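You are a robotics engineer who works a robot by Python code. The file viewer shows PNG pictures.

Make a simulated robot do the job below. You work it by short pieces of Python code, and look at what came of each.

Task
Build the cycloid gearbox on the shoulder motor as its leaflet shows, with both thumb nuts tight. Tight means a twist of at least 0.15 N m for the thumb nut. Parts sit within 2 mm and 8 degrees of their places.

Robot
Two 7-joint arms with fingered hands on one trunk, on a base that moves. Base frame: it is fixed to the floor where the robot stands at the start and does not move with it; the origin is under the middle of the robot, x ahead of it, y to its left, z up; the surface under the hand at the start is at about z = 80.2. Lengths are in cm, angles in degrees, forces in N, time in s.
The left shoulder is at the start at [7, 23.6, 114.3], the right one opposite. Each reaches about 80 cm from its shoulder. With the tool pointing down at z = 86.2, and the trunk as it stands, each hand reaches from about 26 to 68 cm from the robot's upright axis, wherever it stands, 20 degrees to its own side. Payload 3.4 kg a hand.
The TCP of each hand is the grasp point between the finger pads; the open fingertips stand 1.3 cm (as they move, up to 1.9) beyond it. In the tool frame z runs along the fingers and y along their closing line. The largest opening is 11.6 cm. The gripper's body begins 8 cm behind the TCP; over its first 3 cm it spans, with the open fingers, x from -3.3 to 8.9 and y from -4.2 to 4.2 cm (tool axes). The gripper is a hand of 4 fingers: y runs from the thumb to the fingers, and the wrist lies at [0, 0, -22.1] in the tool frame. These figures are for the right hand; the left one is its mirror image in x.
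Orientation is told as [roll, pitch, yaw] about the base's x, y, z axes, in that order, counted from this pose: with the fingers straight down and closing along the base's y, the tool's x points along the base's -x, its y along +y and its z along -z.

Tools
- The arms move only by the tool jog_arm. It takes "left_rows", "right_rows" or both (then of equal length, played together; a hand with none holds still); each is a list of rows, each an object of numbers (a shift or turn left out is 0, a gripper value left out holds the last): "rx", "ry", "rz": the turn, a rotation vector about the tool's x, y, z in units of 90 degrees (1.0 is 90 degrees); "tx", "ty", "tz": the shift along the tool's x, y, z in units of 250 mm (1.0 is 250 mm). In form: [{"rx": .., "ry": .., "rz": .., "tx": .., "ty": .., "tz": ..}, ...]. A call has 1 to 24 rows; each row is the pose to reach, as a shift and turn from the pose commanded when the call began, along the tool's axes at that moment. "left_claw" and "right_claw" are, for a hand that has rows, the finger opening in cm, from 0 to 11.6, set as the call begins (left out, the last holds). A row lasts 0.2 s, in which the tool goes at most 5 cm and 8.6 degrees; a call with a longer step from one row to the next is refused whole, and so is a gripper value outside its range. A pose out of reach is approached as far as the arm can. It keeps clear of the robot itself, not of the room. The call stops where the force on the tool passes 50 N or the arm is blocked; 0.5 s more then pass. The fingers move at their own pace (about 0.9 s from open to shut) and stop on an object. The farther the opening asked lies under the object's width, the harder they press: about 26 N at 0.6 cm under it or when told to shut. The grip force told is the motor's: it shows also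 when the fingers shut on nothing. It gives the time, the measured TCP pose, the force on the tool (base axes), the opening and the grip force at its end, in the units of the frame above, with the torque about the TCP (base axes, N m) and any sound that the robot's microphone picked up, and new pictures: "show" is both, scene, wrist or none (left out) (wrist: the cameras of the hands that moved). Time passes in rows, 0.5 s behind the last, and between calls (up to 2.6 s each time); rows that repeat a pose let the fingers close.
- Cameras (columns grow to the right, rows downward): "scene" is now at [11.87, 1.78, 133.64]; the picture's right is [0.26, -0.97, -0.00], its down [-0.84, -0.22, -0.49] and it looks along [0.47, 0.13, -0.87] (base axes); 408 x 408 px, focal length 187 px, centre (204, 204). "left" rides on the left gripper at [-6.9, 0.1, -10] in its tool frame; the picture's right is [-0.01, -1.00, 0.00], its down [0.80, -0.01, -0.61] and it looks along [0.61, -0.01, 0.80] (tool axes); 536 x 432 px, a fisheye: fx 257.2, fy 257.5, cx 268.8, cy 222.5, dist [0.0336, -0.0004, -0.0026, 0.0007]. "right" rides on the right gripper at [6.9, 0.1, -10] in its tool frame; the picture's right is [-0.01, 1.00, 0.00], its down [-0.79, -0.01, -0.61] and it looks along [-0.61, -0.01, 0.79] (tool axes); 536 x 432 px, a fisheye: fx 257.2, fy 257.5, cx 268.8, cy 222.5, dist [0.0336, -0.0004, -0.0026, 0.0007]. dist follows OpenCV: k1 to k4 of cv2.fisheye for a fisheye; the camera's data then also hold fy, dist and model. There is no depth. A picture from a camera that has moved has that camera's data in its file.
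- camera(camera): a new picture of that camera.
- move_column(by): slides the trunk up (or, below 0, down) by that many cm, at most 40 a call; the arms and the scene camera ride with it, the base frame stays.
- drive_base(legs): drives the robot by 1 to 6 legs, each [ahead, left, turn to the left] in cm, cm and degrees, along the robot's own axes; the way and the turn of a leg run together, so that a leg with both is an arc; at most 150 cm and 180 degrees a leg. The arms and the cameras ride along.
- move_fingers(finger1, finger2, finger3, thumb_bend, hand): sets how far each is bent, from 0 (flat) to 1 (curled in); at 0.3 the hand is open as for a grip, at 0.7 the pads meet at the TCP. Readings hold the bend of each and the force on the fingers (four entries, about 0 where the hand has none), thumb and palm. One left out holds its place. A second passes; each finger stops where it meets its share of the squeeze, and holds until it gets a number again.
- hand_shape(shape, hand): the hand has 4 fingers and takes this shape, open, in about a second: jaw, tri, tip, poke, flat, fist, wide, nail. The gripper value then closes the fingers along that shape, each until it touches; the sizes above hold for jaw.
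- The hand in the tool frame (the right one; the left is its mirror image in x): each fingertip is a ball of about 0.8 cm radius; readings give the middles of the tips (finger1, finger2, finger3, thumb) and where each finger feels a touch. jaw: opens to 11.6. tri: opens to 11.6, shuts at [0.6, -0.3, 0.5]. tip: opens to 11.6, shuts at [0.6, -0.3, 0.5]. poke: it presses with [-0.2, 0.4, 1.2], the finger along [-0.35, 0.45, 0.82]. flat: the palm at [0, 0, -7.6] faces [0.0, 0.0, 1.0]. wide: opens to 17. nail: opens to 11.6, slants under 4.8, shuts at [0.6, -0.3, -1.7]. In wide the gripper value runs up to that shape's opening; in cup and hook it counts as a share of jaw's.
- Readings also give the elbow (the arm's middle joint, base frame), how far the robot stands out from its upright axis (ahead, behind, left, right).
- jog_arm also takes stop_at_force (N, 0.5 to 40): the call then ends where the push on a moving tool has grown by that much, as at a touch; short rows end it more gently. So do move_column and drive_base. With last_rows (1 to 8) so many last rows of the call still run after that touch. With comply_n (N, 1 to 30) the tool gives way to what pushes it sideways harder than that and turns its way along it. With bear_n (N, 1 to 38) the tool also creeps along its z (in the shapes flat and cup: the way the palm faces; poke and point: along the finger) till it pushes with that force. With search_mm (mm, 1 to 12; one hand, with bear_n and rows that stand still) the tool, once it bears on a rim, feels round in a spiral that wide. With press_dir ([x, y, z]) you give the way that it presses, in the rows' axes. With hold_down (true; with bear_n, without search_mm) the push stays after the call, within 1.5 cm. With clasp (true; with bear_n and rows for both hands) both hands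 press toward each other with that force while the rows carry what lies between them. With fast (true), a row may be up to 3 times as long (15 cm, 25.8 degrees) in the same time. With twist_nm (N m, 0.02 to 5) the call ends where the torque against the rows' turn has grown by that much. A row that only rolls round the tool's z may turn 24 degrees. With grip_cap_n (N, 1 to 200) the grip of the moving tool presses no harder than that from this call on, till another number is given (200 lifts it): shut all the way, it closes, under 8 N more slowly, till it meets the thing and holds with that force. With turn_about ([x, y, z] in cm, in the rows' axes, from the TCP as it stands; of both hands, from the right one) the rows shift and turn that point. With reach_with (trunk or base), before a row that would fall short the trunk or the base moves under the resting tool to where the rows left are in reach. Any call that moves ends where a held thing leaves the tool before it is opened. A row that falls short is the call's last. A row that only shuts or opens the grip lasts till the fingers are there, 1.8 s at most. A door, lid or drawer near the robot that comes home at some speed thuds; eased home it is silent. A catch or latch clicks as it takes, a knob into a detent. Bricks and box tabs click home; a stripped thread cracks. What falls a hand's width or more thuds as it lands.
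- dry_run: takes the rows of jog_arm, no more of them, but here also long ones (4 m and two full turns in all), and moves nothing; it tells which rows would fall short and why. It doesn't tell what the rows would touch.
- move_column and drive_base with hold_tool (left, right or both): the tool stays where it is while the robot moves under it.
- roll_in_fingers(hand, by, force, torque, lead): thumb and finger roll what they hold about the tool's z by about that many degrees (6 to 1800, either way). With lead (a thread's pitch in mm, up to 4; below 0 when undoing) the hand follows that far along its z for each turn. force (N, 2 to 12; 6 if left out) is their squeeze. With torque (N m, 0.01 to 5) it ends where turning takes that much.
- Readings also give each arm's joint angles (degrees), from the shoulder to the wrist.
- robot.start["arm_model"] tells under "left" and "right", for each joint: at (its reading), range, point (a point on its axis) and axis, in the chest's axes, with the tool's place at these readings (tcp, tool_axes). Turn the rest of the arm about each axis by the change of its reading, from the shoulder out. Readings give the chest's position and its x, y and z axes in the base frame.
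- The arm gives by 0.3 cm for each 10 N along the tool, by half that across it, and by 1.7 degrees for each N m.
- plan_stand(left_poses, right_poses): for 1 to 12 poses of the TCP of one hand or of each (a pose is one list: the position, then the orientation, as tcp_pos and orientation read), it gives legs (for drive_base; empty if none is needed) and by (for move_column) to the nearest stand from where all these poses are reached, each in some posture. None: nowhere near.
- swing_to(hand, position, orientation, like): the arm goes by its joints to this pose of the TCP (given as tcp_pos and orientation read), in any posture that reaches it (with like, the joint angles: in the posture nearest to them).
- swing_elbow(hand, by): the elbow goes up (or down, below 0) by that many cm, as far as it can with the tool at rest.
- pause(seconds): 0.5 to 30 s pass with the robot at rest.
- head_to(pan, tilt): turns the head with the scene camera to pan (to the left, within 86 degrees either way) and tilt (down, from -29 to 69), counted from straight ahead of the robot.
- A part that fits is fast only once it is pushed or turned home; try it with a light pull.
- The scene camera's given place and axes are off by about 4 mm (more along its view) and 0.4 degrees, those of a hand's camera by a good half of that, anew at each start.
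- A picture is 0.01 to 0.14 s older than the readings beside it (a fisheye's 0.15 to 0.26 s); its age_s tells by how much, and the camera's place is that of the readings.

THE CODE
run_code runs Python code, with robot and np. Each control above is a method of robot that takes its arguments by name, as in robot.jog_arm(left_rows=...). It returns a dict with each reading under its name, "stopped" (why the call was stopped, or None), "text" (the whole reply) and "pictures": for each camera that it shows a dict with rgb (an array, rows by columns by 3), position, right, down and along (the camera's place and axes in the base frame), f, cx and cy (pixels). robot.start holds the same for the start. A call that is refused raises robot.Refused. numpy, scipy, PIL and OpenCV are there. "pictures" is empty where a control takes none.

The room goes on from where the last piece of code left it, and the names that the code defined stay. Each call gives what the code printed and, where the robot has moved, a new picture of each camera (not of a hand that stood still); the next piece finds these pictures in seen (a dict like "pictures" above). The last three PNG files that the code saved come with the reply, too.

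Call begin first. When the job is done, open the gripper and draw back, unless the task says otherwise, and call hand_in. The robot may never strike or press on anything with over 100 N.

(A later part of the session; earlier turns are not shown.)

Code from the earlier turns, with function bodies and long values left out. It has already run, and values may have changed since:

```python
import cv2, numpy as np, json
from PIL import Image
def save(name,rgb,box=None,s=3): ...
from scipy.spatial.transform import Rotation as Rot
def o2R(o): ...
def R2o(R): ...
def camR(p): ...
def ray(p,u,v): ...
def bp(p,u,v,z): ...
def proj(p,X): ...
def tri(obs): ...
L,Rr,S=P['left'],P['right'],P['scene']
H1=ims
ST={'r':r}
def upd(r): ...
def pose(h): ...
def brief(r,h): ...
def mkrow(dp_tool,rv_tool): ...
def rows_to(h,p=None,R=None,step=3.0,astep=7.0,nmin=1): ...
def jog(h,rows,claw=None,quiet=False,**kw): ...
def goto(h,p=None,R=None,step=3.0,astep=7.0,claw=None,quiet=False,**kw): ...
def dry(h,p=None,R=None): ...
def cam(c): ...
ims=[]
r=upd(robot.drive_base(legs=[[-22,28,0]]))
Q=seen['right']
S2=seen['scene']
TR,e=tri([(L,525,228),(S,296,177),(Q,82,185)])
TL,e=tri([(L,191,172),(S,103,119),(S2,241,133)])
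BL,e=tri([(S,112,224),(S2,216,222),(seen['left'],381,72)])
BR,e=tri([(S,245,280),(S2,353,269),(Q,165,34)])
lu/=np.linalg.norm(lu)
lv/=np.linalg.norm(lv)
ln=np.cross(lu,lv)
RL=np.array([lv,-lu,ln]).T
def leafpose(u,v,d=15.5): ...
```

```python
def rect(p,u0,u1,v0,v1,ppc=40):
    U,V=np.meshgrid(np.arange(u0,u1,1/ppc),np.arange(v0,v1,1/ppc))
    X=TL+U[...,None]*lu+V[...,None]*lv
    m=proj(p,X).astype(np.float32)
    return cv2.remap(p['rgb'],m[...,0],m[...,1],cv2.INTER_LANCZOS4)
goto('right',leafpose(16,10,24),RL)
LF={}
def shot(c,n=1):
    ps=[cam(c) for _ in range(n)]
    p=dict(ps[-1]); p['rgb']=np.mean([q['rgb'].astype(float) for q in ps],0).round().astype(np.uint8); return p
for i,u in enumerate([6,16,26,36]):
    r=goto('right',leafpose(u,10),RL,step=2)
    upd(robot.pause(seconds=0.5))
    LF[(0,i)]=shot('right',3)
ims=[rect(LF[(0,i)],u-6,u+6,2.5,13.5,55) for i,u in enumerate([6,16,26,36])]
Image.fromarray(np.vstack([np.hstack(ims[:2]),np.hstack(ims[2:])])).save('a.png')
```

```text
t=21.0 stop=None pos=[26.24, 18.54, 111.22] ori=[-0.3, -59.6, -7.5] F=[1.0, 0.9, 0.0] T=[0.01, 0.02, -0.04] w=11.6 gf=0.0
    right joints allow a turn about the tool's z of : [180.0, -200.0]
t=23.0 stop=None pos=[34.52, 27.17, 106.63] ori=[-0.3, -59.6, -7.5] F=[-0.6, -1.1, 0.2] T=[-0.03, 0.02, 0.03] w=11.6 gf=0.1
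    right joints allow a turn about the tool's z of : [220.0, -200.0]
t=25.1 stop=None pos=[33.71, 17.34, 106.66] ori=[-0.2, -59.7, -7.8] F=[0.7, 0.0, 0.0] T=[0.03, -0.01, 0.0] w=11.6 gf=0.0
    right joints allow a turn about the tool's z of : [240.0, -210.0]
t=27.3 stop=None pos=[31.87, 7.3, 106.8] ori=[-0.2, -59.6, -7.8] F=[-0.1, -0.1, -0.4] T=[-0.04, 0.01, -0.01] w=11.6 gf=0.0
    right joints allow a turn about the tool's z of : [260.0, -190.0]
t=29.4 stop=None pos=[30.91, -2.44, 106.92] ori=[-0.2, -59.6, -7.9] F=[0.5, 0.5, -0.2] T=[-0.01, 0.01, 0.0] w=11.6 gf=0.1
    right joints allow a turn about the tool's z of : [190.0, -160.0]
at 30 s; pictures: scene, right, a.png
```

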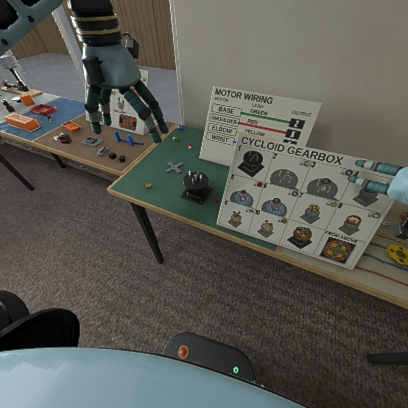

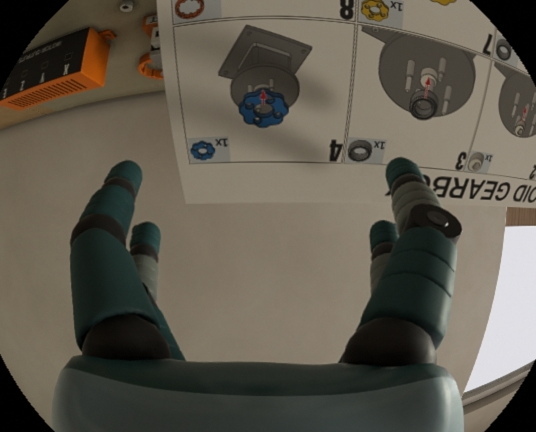

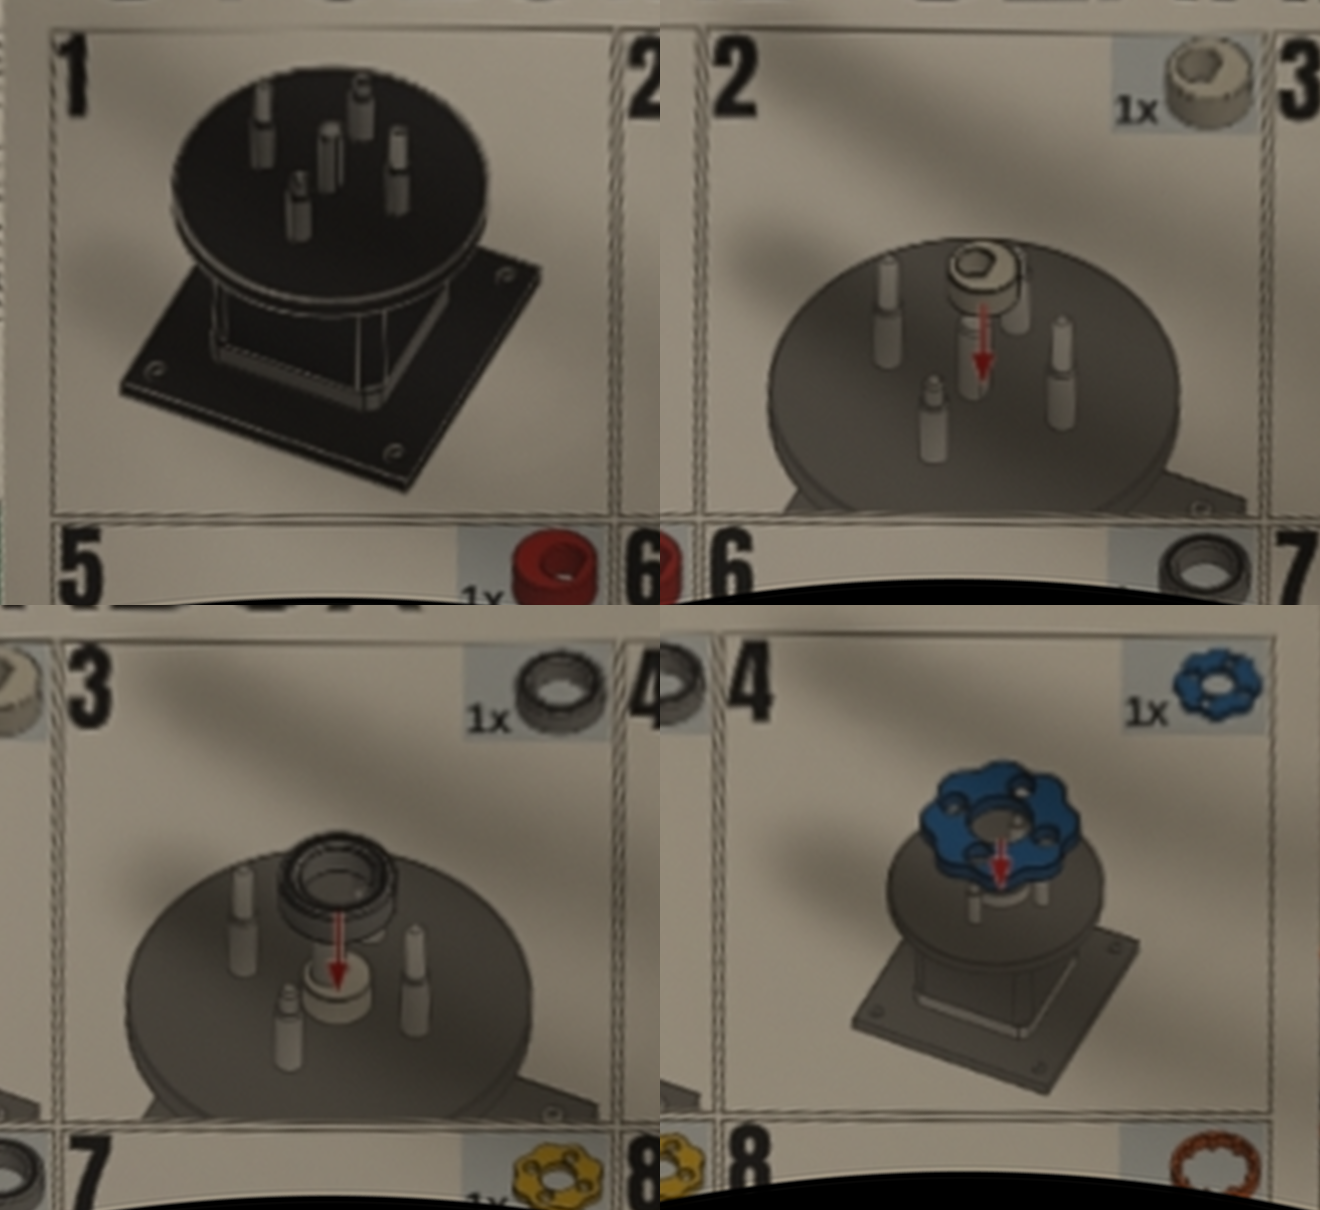

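```python
for i,u in list(enumerate([6,16,26,36]))[::-1]:
    r=goto('right',leafpose(u,19),RL,step=2,quiet=True)
    r=upd(robot.pause(seconds=0.8)); print(np.array(r['right_tcp_pos'])-leafpose(u,19),r['right_orientation'],r['right_joint angles'])
    LF[(1,i)]=shot('right',3)
def gam(im,g=0.7,k=1.25): return (np.clip((im/255.*k),0,1)**g*255).astype(np.uint8)
ims=[rect(LF[(1,i)],u-6,u+6,11,22,55) for i,u in enumerate([6,16,26,36])]
Image.fromarray(gam(np.vstack([np.hstack(ims[:2]),np.hstack(ims[2:])]))).save('a.png')
r=upd(robot.drive_base(legs=[[-8,0,0]])); brief(r,'right')
for i,u in list(enumerate([6,16,26,36])):
    r=goto('right',leafpose(u,27,16),RL,step=2,quiet=True)
    r=upd(robot.pause(seconds=0.8)); print(np.array(r['right_tcp_pos'])-leafpose(u,27,16),r['right_orientation'],r['right_joint angles'])
    LF[(2,i)]=shot('right',3)
ims=[rect(LF[(2,i)],u-6,u+6,19.5,30.5,55) for i,u in enumerate([6,16,26,36])]
Image.fromarray(gam(np.vstack([np.hstack(ims[:2]),np.hstack(ims[2:])]))).save('b.png')
```

```text
[ 0.65 -0.02  1.11] [-0.2, -59.6, -7.3] [107.6, 86.7, -115.5, 144.1, 25.1, -65.4, -8.5]
[ 0.03 -0.05 -0.22] [-0.4, -59.4, -7.5] [103.0, 58.3, -113.9, 140.4, 23.9, -82.3, 10.8]
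[0.02 0.15 0.09] [-0.3, -59.9, -7.8] [98.9, 33.2, -107.0, 128.2, 30.3, -92.9, 18.0]
[ 0.19 -0.2   0.15] [-0.1, -59.4, -7.8] [96.3, 13.0, -102.9, 110.9, 34.7, -95.6, 18.6]
t=41.5 stop=None pos=[22.56, 27.71, 98.97] ori=[-0.1, -59.4, -7.7] F=[-0.2, 1.0, 0.2] T=[0.0, 0.04, -0.02] w=11.6 gf=0.1
[-0.09  0.09  0.02] [0.0, -59.3, -7.8] [89.2, 9.4, -108.4, 99.7, 27.4, -87.9, 19.9]
[-0.08  0.04  0.1 ] [-0.3, -59.9, -7.6] [92.1, 29.1, -113.4, 117.2, 21.4, -85.6, 21.3]
[ 0.02 -0.05 -0.09] [-0.3, -59.9, -7.7] [99.2, 50.1, -122.3, 129.0, 15.4, -76.4, 19.1]
[0.04 0.   0.11] [0.5, -59.6, -8.3] [101.5, 75.4, -125.2, 133.6, 9.8, -61.2, 6.9]
at 51 s; pictures: scene, right, left, a.png, b.png
```

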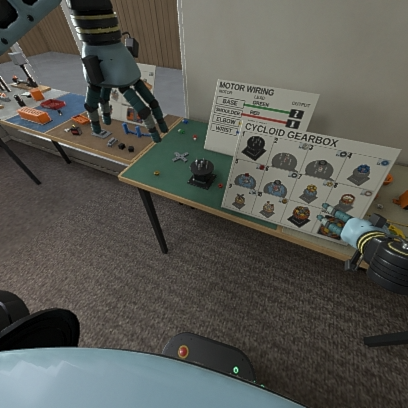

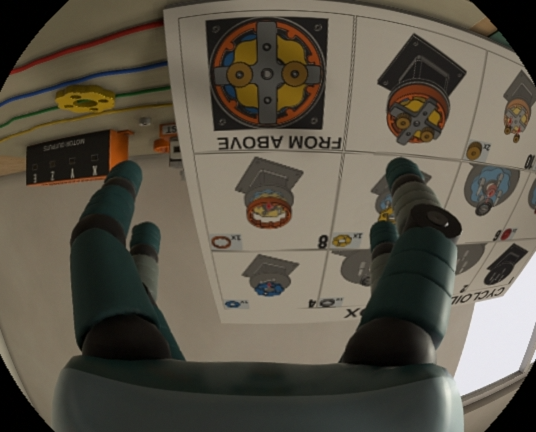

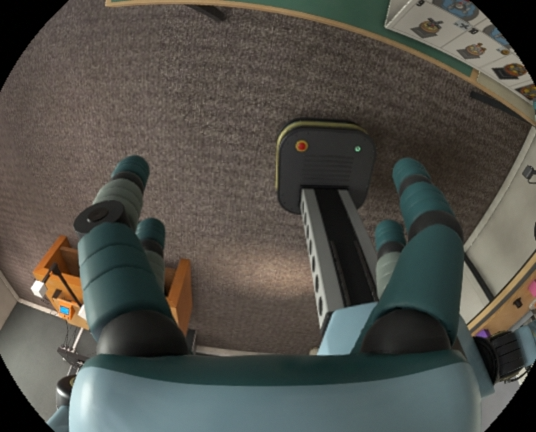

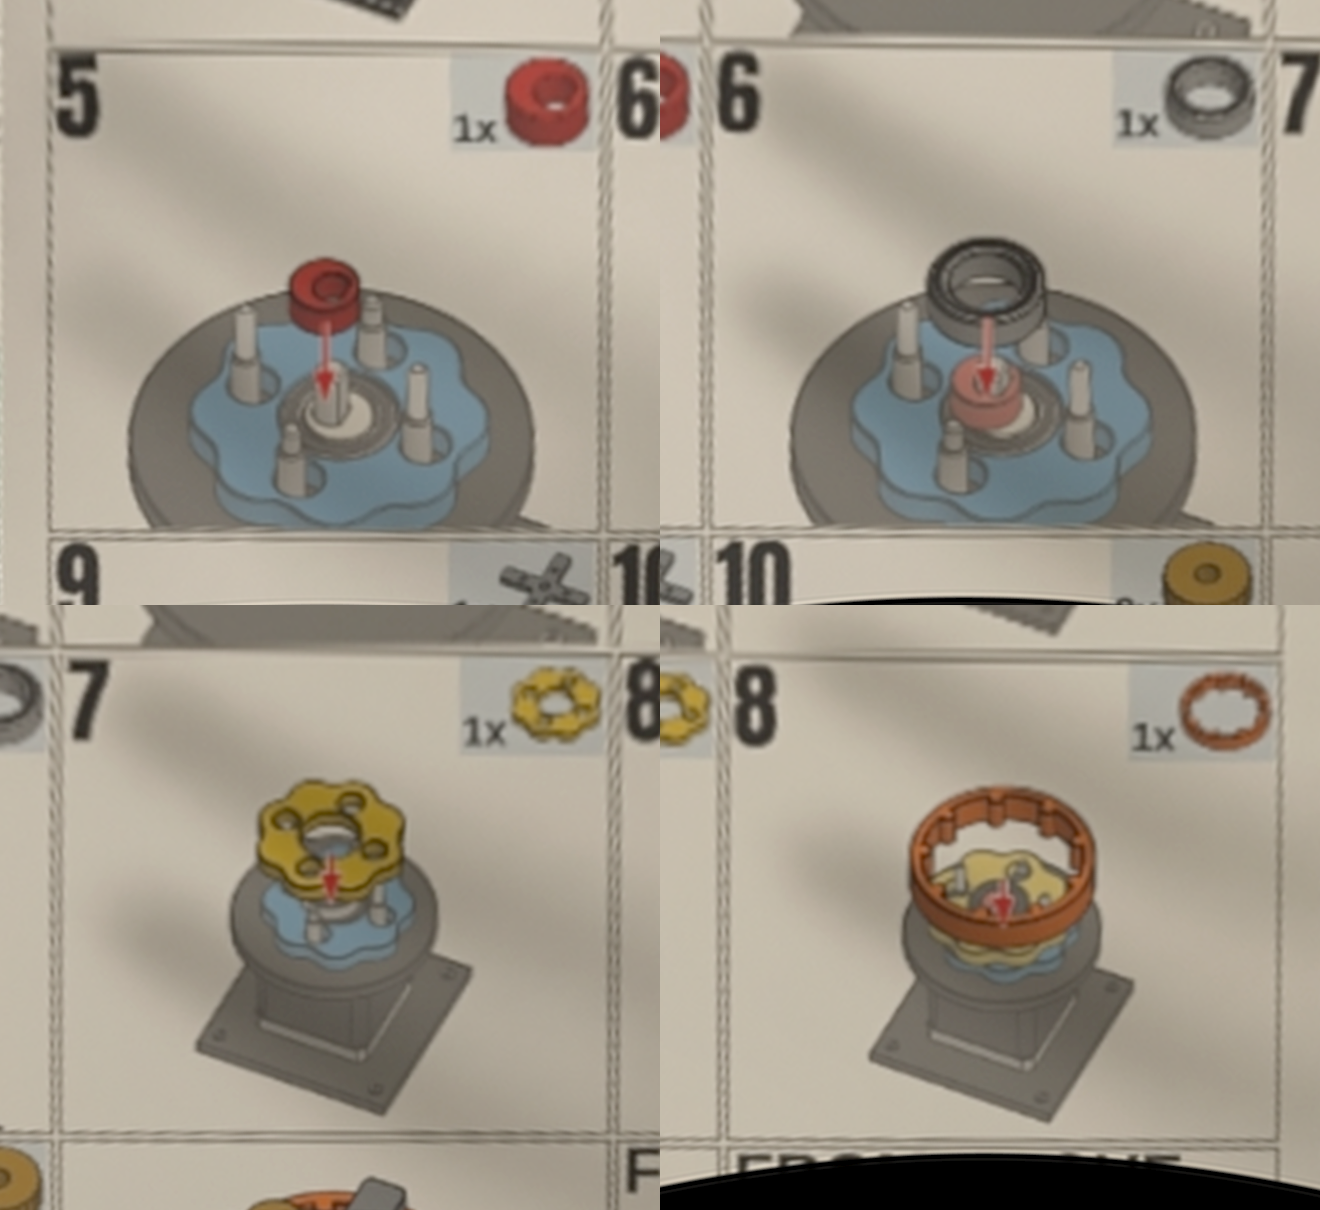

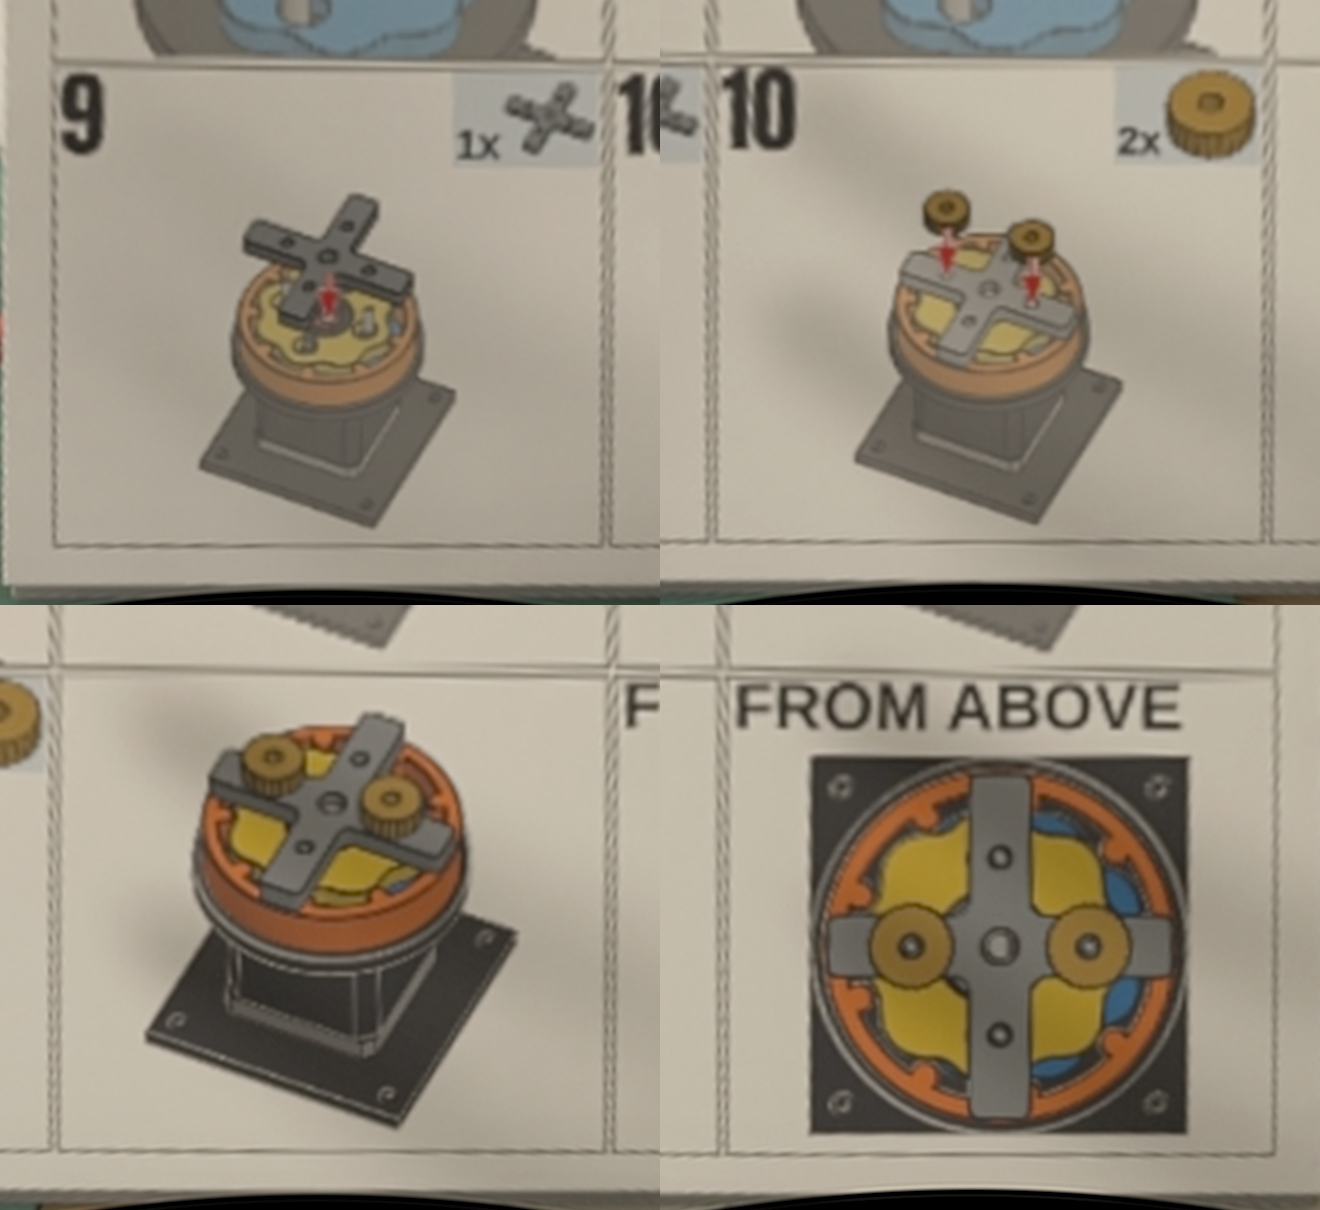

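```python
Image.fromarray(gam(rect(LF[(2,3)],31,41,21,30,130))).save('a.png')
r=goto('right',[12,2,112],RL)
r=goto('right',[20,5,120],[0,0,0])
print(r['right_joint angles'])
S2b=S2
print('wiring TL',tri([(S2,213,85),(H1[2],72,188)]),'TR',tri([(S2,321,102),(H1[2],184,202),(Q,251,351)]))
```

```text
t=51.8 stop=None pos=[18.9, -0.37, 98.65] ori=[0.3, -59.0, -7.9] F=[-0.3, -0.7, 0.0] T=[0.02, 0.01, 0.0] w=11.6 gf=0.1
    right hand out of reach, approached as far as the arm can : row 3 (row 3: joint 4 at its end (1 is at the shoulder); short by 1.2 cm and 0.0 degrees)
    right joints allow a turn about the tool's z of : [170.0, -170.0]
t=54.2 stop=None pos=[20.1, 5.24, 120.04] ori=[-0.1, -0.1, 0.0] F=[-0.1, 0.4, 0.2] T=[0.0, -0.02, -0.06] w=11.6 gf=0.0
    right joints allow a turn about the tool's z of : [240.0, -120.0]
[128.4, 33.6, -98.8, 67.2, 115.2, -113.5, -53.8]
wiring TL (array([ 77.11,  48.54, 107.46]), [array([-0.3, -2.2]), array([1. , 2.1])]) TR (array([ 70.26,   6.71, 106.57]), [array([0.9, 0.5]), array([ 0.5, -0.7]), array([ 2.7, -0.6])])
at 54 s; pictures: scene, right, a.png
```

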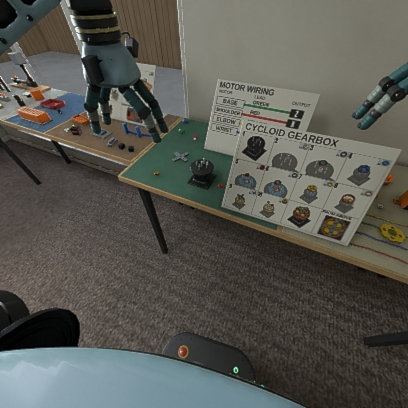

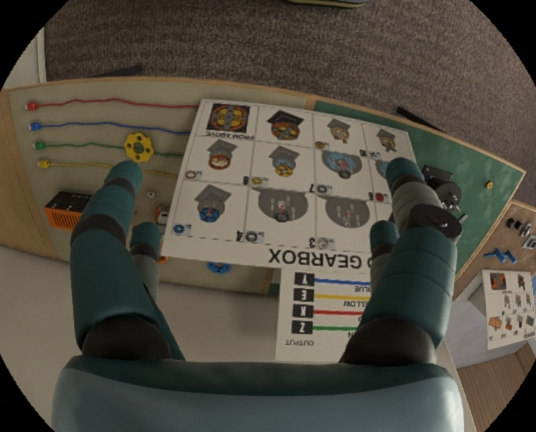

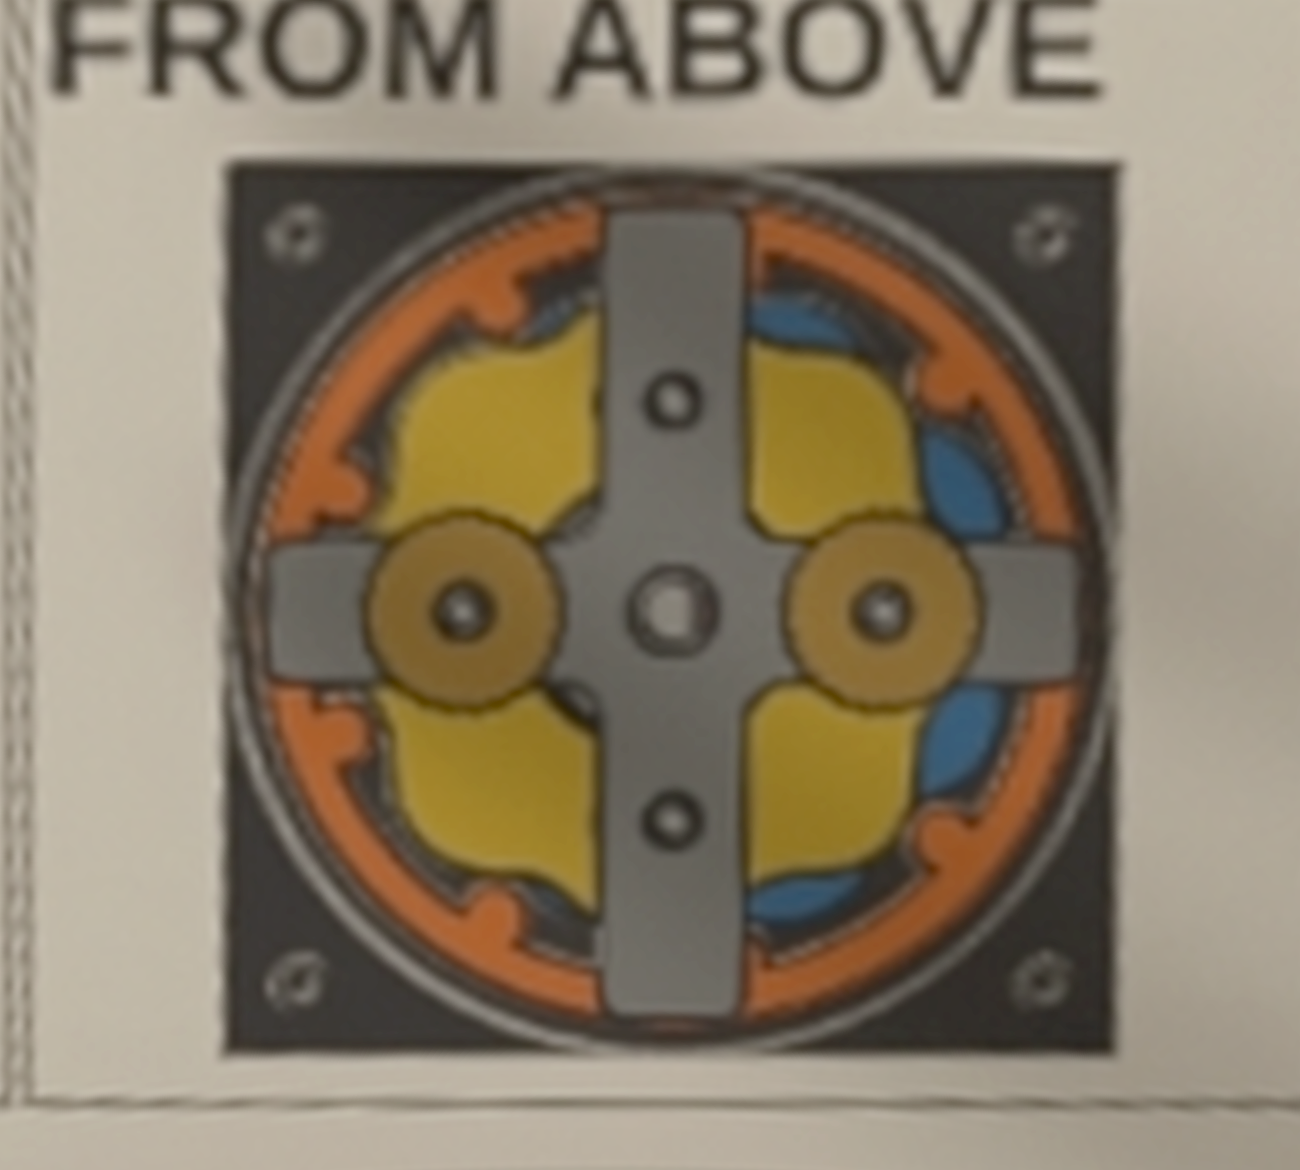

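```python
print(ST['r']['robot x, y, heading'])
r=upd(robot.drive_base(legs=[[0,18,0],[27,0,-8]])); print(r['text'])
r=upd(robot.head_to(pan=0,tilt=50))
```

```text
[-30.16, 27.62, -0.1]
t: 58.2
left_tcp_pos: [44.67, 63.02, 115.5]
left_orientation: [-0.2, 0.1, -7.9]
left_wrist_force: [-0.4, -0.1, -0.5]
left_torque: [-0.01, 0.0, 0.02]
left_grip_width: 11.57
left_gripper_force: 0.1
left_shape: jaw
left_bend: [0.3, 0.3, 0.3, 0.3]
left_finger forces: [0.1, 0.0, 0.0, 0.0, 0.1, 0.0]
left_fingertips: [[-1.9, 6.57, 0.54], [1.81, 6.62, 0.51], [1.9, -6.64, 0.51], [-1.94, -6.57, 0.52]]
left_joint angles: [119.4, 52.4, -86.0, 92.9, 110.9, -115.6, 136.0]
left_elbow: [26.55, 83.6, 124.11]
right_tcp_pos: [43.74, 14.46, 120.17]
right_orientation: [-0.2, -0.3, -8.0]
right_wrist_force: [-0.7, 0.1, -0.3]
right_torque: [0.01, 0.03, -0.01]
right_grip_width: 11.6
right_gripper_force: 0.0
right_shape: jaw
right_bend: [0.3, 0.3, 0.3, 0.3]
right_finger forces: [0.0, 0.1, 0.0, 0.1, 0.0, 0.1]
right_fingertips: [[1.84, 6.63, 0.49], [-1.92, 6.67, 0.49], [-1.85, -6.67, 0.44], [1.97, -6.57, 0.48]]
right_joint angles: [128.4, 33.7, -98.9, 67.5, 115.0, -113.4, -53.6]
right_elbow: [18.05, 3.33, 128.86]
trunk travel left (down, up): [-65.0, 29.0]
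robot x, y, heading: [-2.59, 43.1, -8.0]
stands out: [55.1, 26.3, 50.2, 43.2]
chest position: [-2.63, 43.38, 114.28]
chest axes: [[0.9904, -0.1384, -0.0024], [0.1384, 0.9904, -0.0003], [0.0024, -0.0001, 1.0]]
head pan, tilt: [15.0, 50.0]
at 59 s; pictures: scene, right, left
```

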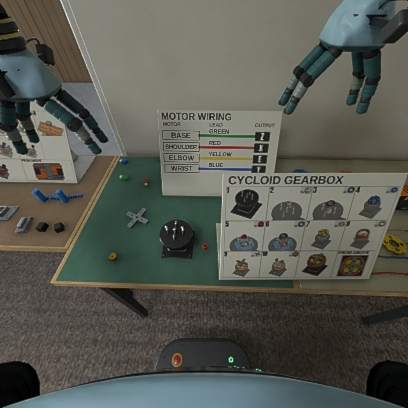

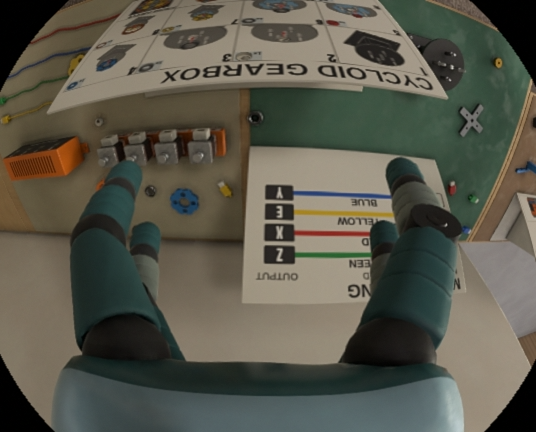

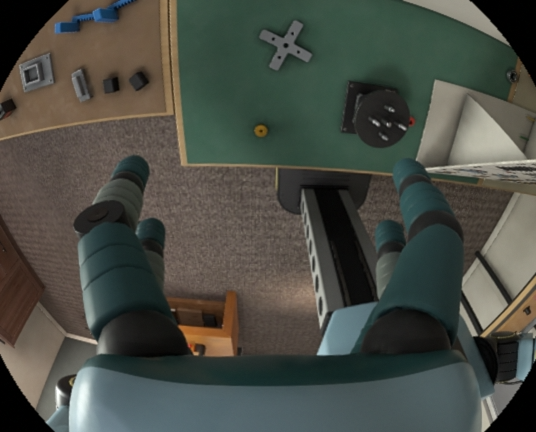

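```python
r=goto('left',[42,62,100],[0,0,-8]); r=upd(robot.pause(seconds=0.6))
A1=shot('left',3)
save('a.png',gam(A1['rgb'],0.8,1.2),(120,0,536,220),3.5)
print(r['left_joint angles'])
```

```text
t=61.7 stop=None pos=[41.6, 61.88, 99.97] ori=[-0.2, 0.1, -7.9] F=[-0.4, 0.8, -0.1] T=[-0.01, 0.01, 0.0] w=11.57 gf=0.1
    left joints allow a turn about the tool's z of : [310.0, -30.0]
[113.3, 63.7, -101.4, 117.0, 103.4, -93.8, 142.8]
at 62 s; pictures: scene, left, a.png
```

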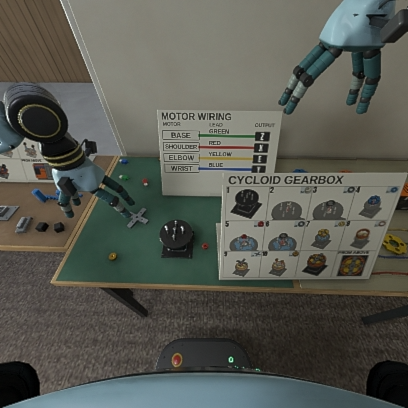

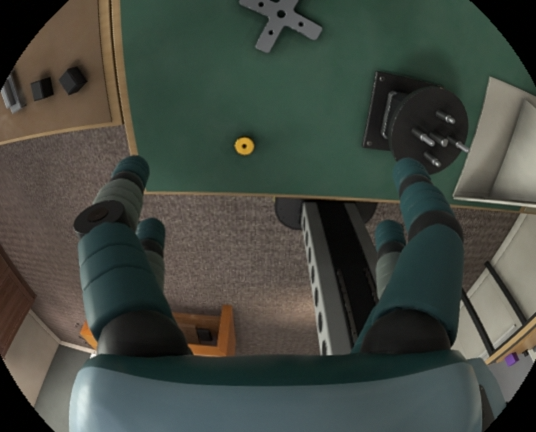

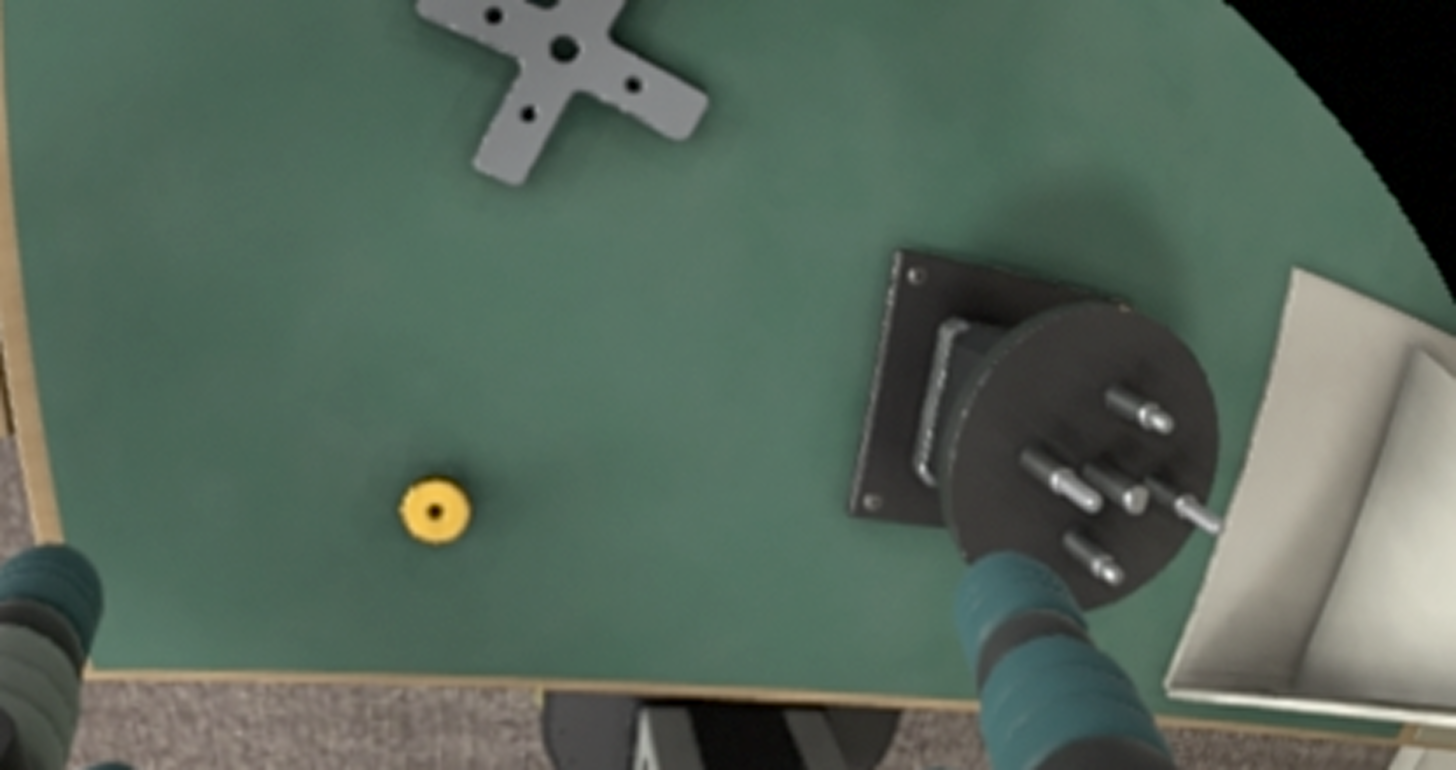

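```python
r=goto('right',[47,2,116],[0,0,-100])
r=goto('right',[47,2,114],[0,0,-170]); r=upd(robot.pause(seconds=0.6))
A2=shot('right',2)
save('a.png',gam(A2['rgb'],0.8,1.3),(0,0,536,260),3)
print(r['right_joint angles'])
```

```text
t=66.3 stop=None pos=[47.11, 1.99, 116.04] ori=[-0.2, 0.1, -99.7] F=[-0.3, 0.6, 0.0] T=[0.01, 0.02, 0.01] w=11.6 gf=0.1
    right joints allow a turn about the tool's z of : [160.0, -180.0]
t=69.0 stop=None pos=[46.62, 1.92, 113.98] ori=[0.1, -0.2, -170.3] F=[-0.4, 0.5, 0.2] T=[0.0, 0.05, 0.01] w=11.6 gf=0.0
    right joints allow a turn about the tool's z of : [90.0, -260.0]
[130.6, 37.8, -122.1, 57.0, 118.5, -102.9, 85.8]
at 70 s; pictures: scene, right, a.png
```

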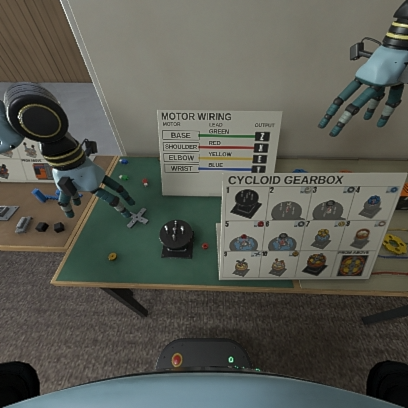

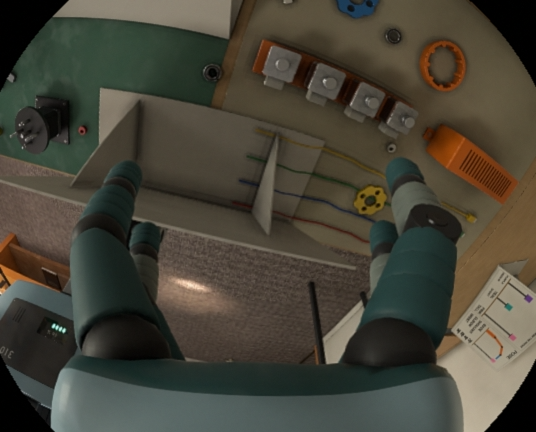

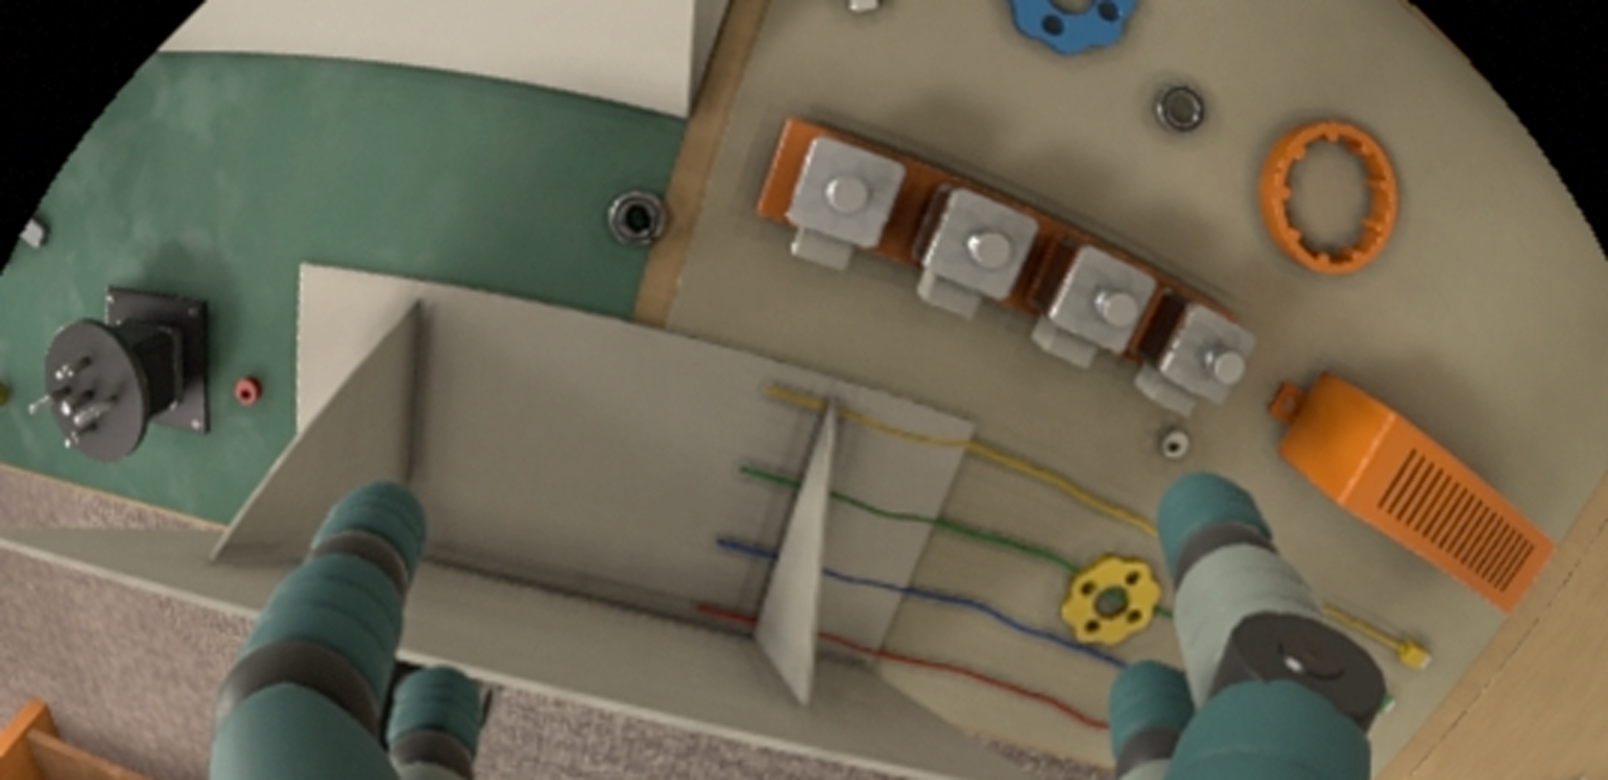

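```python
r=goto('right',[45,10,116],[0,0,-90],quiet=True)
r=goto('right',[45,10,116],[0,0,-8],quiet=True)
def frame(z,x):
    z=np.array(z,float);z/=np.linalg.norm(z);x=np.array(x,float);x-=z*(x@z);x/=np.linalg.norm(x);return np.array([x,np.cross(z,x),z]).T
r=goto('left',[52,66,104],[0,0,80])
r=upd(robot.pause(seconds=0.6)); A3=shot('left',2)
Rb=frame([0.72,-0.25,-0.55],[-0.3,-1,0]); print(R2o(Rb))
dry('left',[74,66,97],Rb)
save('a.png',gam(A3['rgb'],0.8,1.2),None,2.5)
```

```text
t=77.8 stop=None pos=[48.35, 64.64, 102.48] ori=[0.1, 0.1, 44.1] F=[-0.2, -0.1, 0.1] T=[-0.01, -0.02, 0.0] w=11.57 gf=0.1
    left hand out of reach, approached as far as the arm can : row 9 (row 9: joint 3, 7 at its end (1 is at the shoulder); short by 0.9 cm and 9.0 degrees)
    left joints allow a turn about the tool's z of : [350.0, 0.0]
[-54.18   1.16  71.69]
left hand would fall short: row 2, 3, 4, 5, 6, 7, 8 (row 2: joint 3, 7 at its end (1 is at the shoulder); short by 3.2 cm and 8.0 degrees; another posture of the arm reaches the last pose; with reach_with the robot looks for a place from which the rows are in reach)
left fingertips at the last pose, as now bent (base frame): [[71.2, 68.8, 91.3], [70.0, 65.2, 91.3], [77.5, 63.0, 102.0], [78.6, 66.6, 102.0]]
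at 78 s; pictures: scene, right, left, a.png
```

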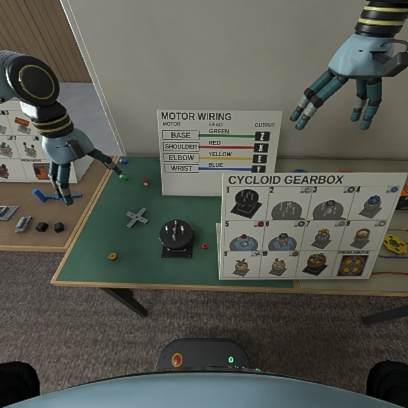

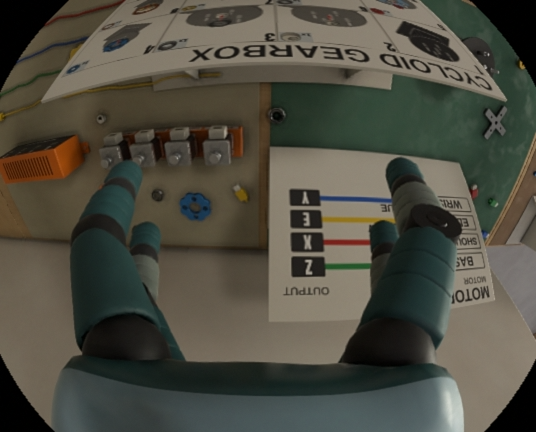

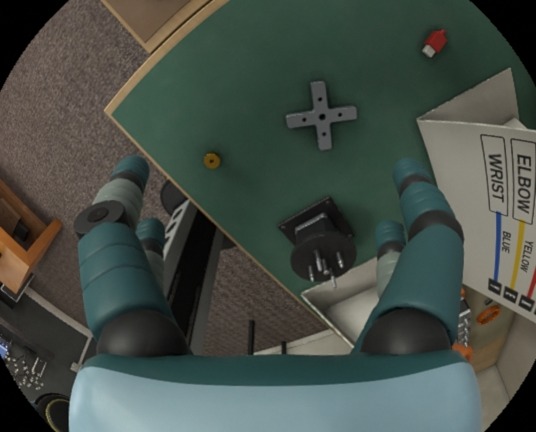

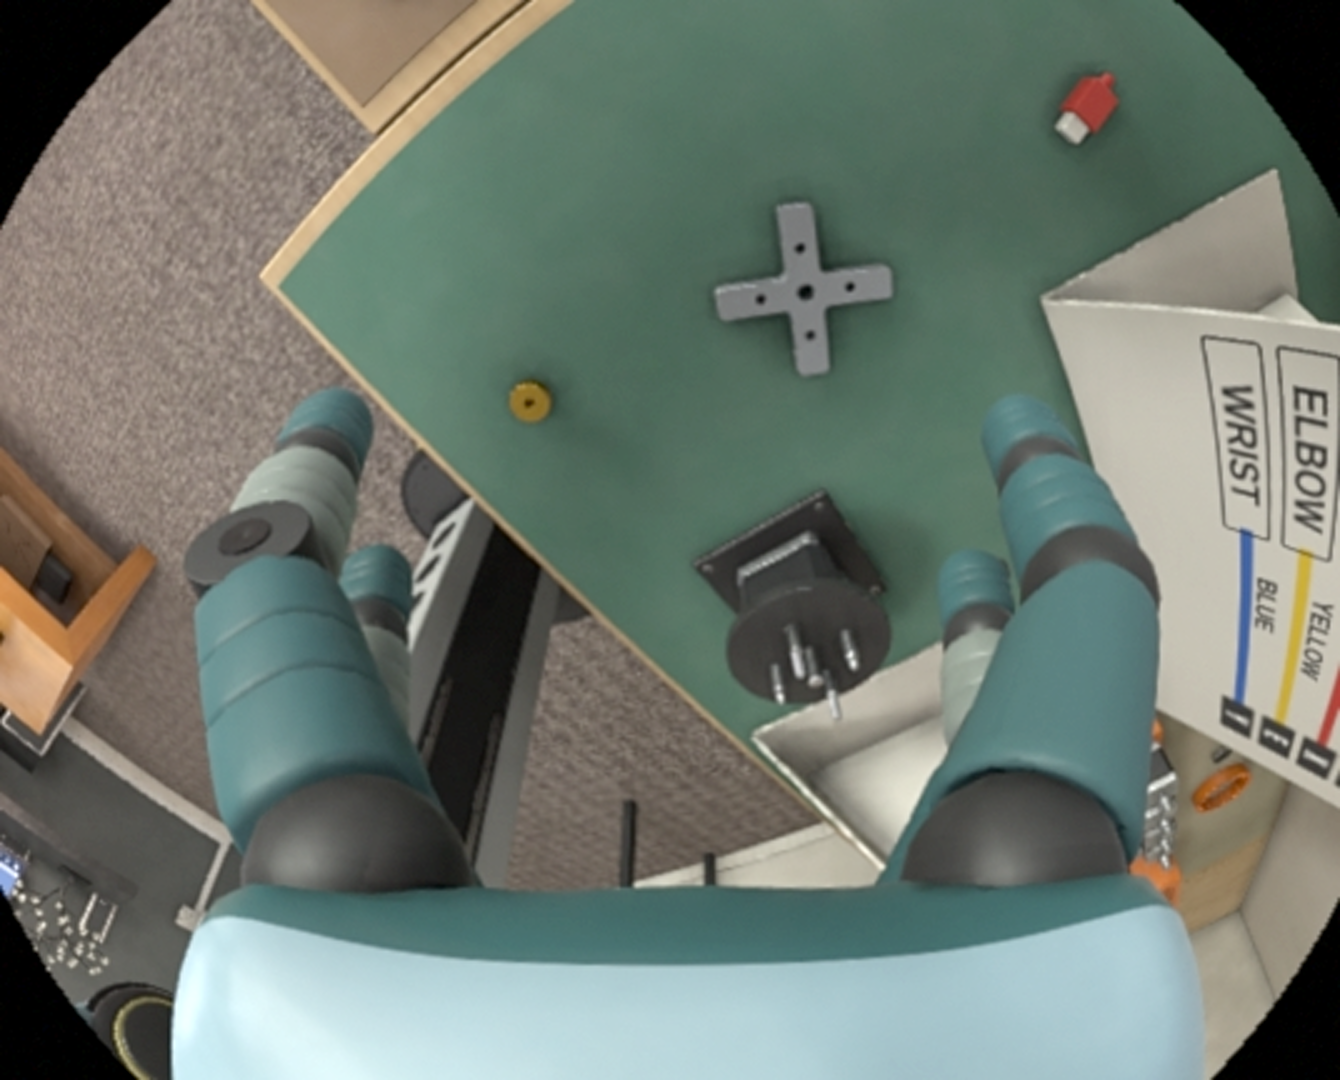

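```python
r=goto('left',[48,66,108],[0,0,-8],quiet=True)
r=upd(robot.drive_base(legs=[[7,0,0]])); brief(r,'left'); print(r['robot x, y, heading'])
Rb=frame([0.55,-0.35,-0.75],[-1,-0.1,-0.5]); print(R2o(Rb))
c=np.array([78,68,104.]); p=c-Rb@np.array([-6.9,0,-10]); print(p)
dry('left',p,Rb)
for u,v in [(0,140)]: pass
print(bp(A3,511,68,80.5),bp(A3,417,119,80.5))
```

```text
t=82.2 stop=None pos=[54.87, 65.07, 108.18] ori=[0.1, 0.1, -7.9] F=[0.1, -0.3, -1.0] T=[-0.03, -0.02, 0.01] w=11.57 gf=0.1
[4.23, 42.25, -7.8]
[-25.87 -32.99   9.22]
[77.82 63.55 92.7 ]
every row is in reach
left fingertips at the last pose, as now bent (base frame): [[80.4, 69.7, 90.8], [77.2, 69.2, 88.8], [76.0, 56.9, 93.6], [79.2, 57.4, 95.7]]
[81.41 47.14 80.5 ] [62.55 50.49 80.5 ]
at 82 s; pictures: scene, right, left
```

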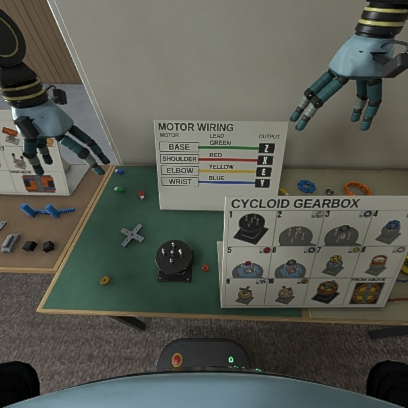

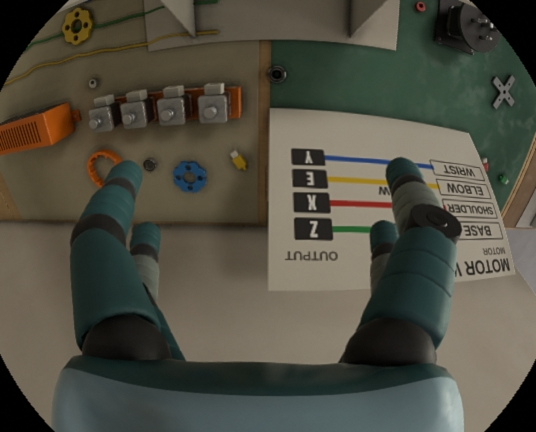

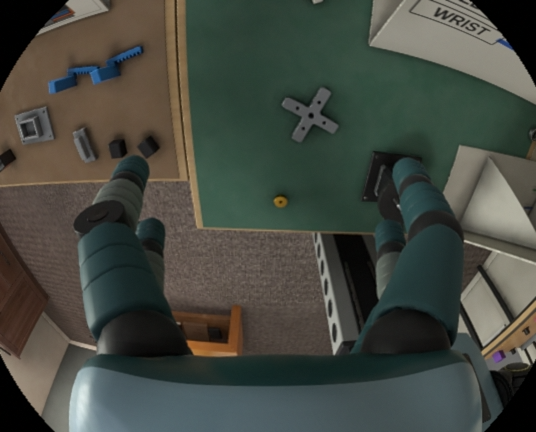

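```python
r=goto('left',p+[0,1,1],Rb,step=2.5)
r=upd(robot.pause(seconds=0.6)); A4=shot('left',2)
save('a.png',gam(A4['rgb'],0.8,1.2),None,2.5)
```

```text
t=85.0 stop=None pos=[77.85, 64.65, 93.7] ori=[-25.8, -33.0, 9.0] F=[0.0, -0.4, -1.1] T=[0.0, -0.01, 0.01] w=11.57 gf=0.0
    left joints allow a turn about the tool's z of : [280.0, -80.0]
at 86 s; pictures: scene, left, a.png
```

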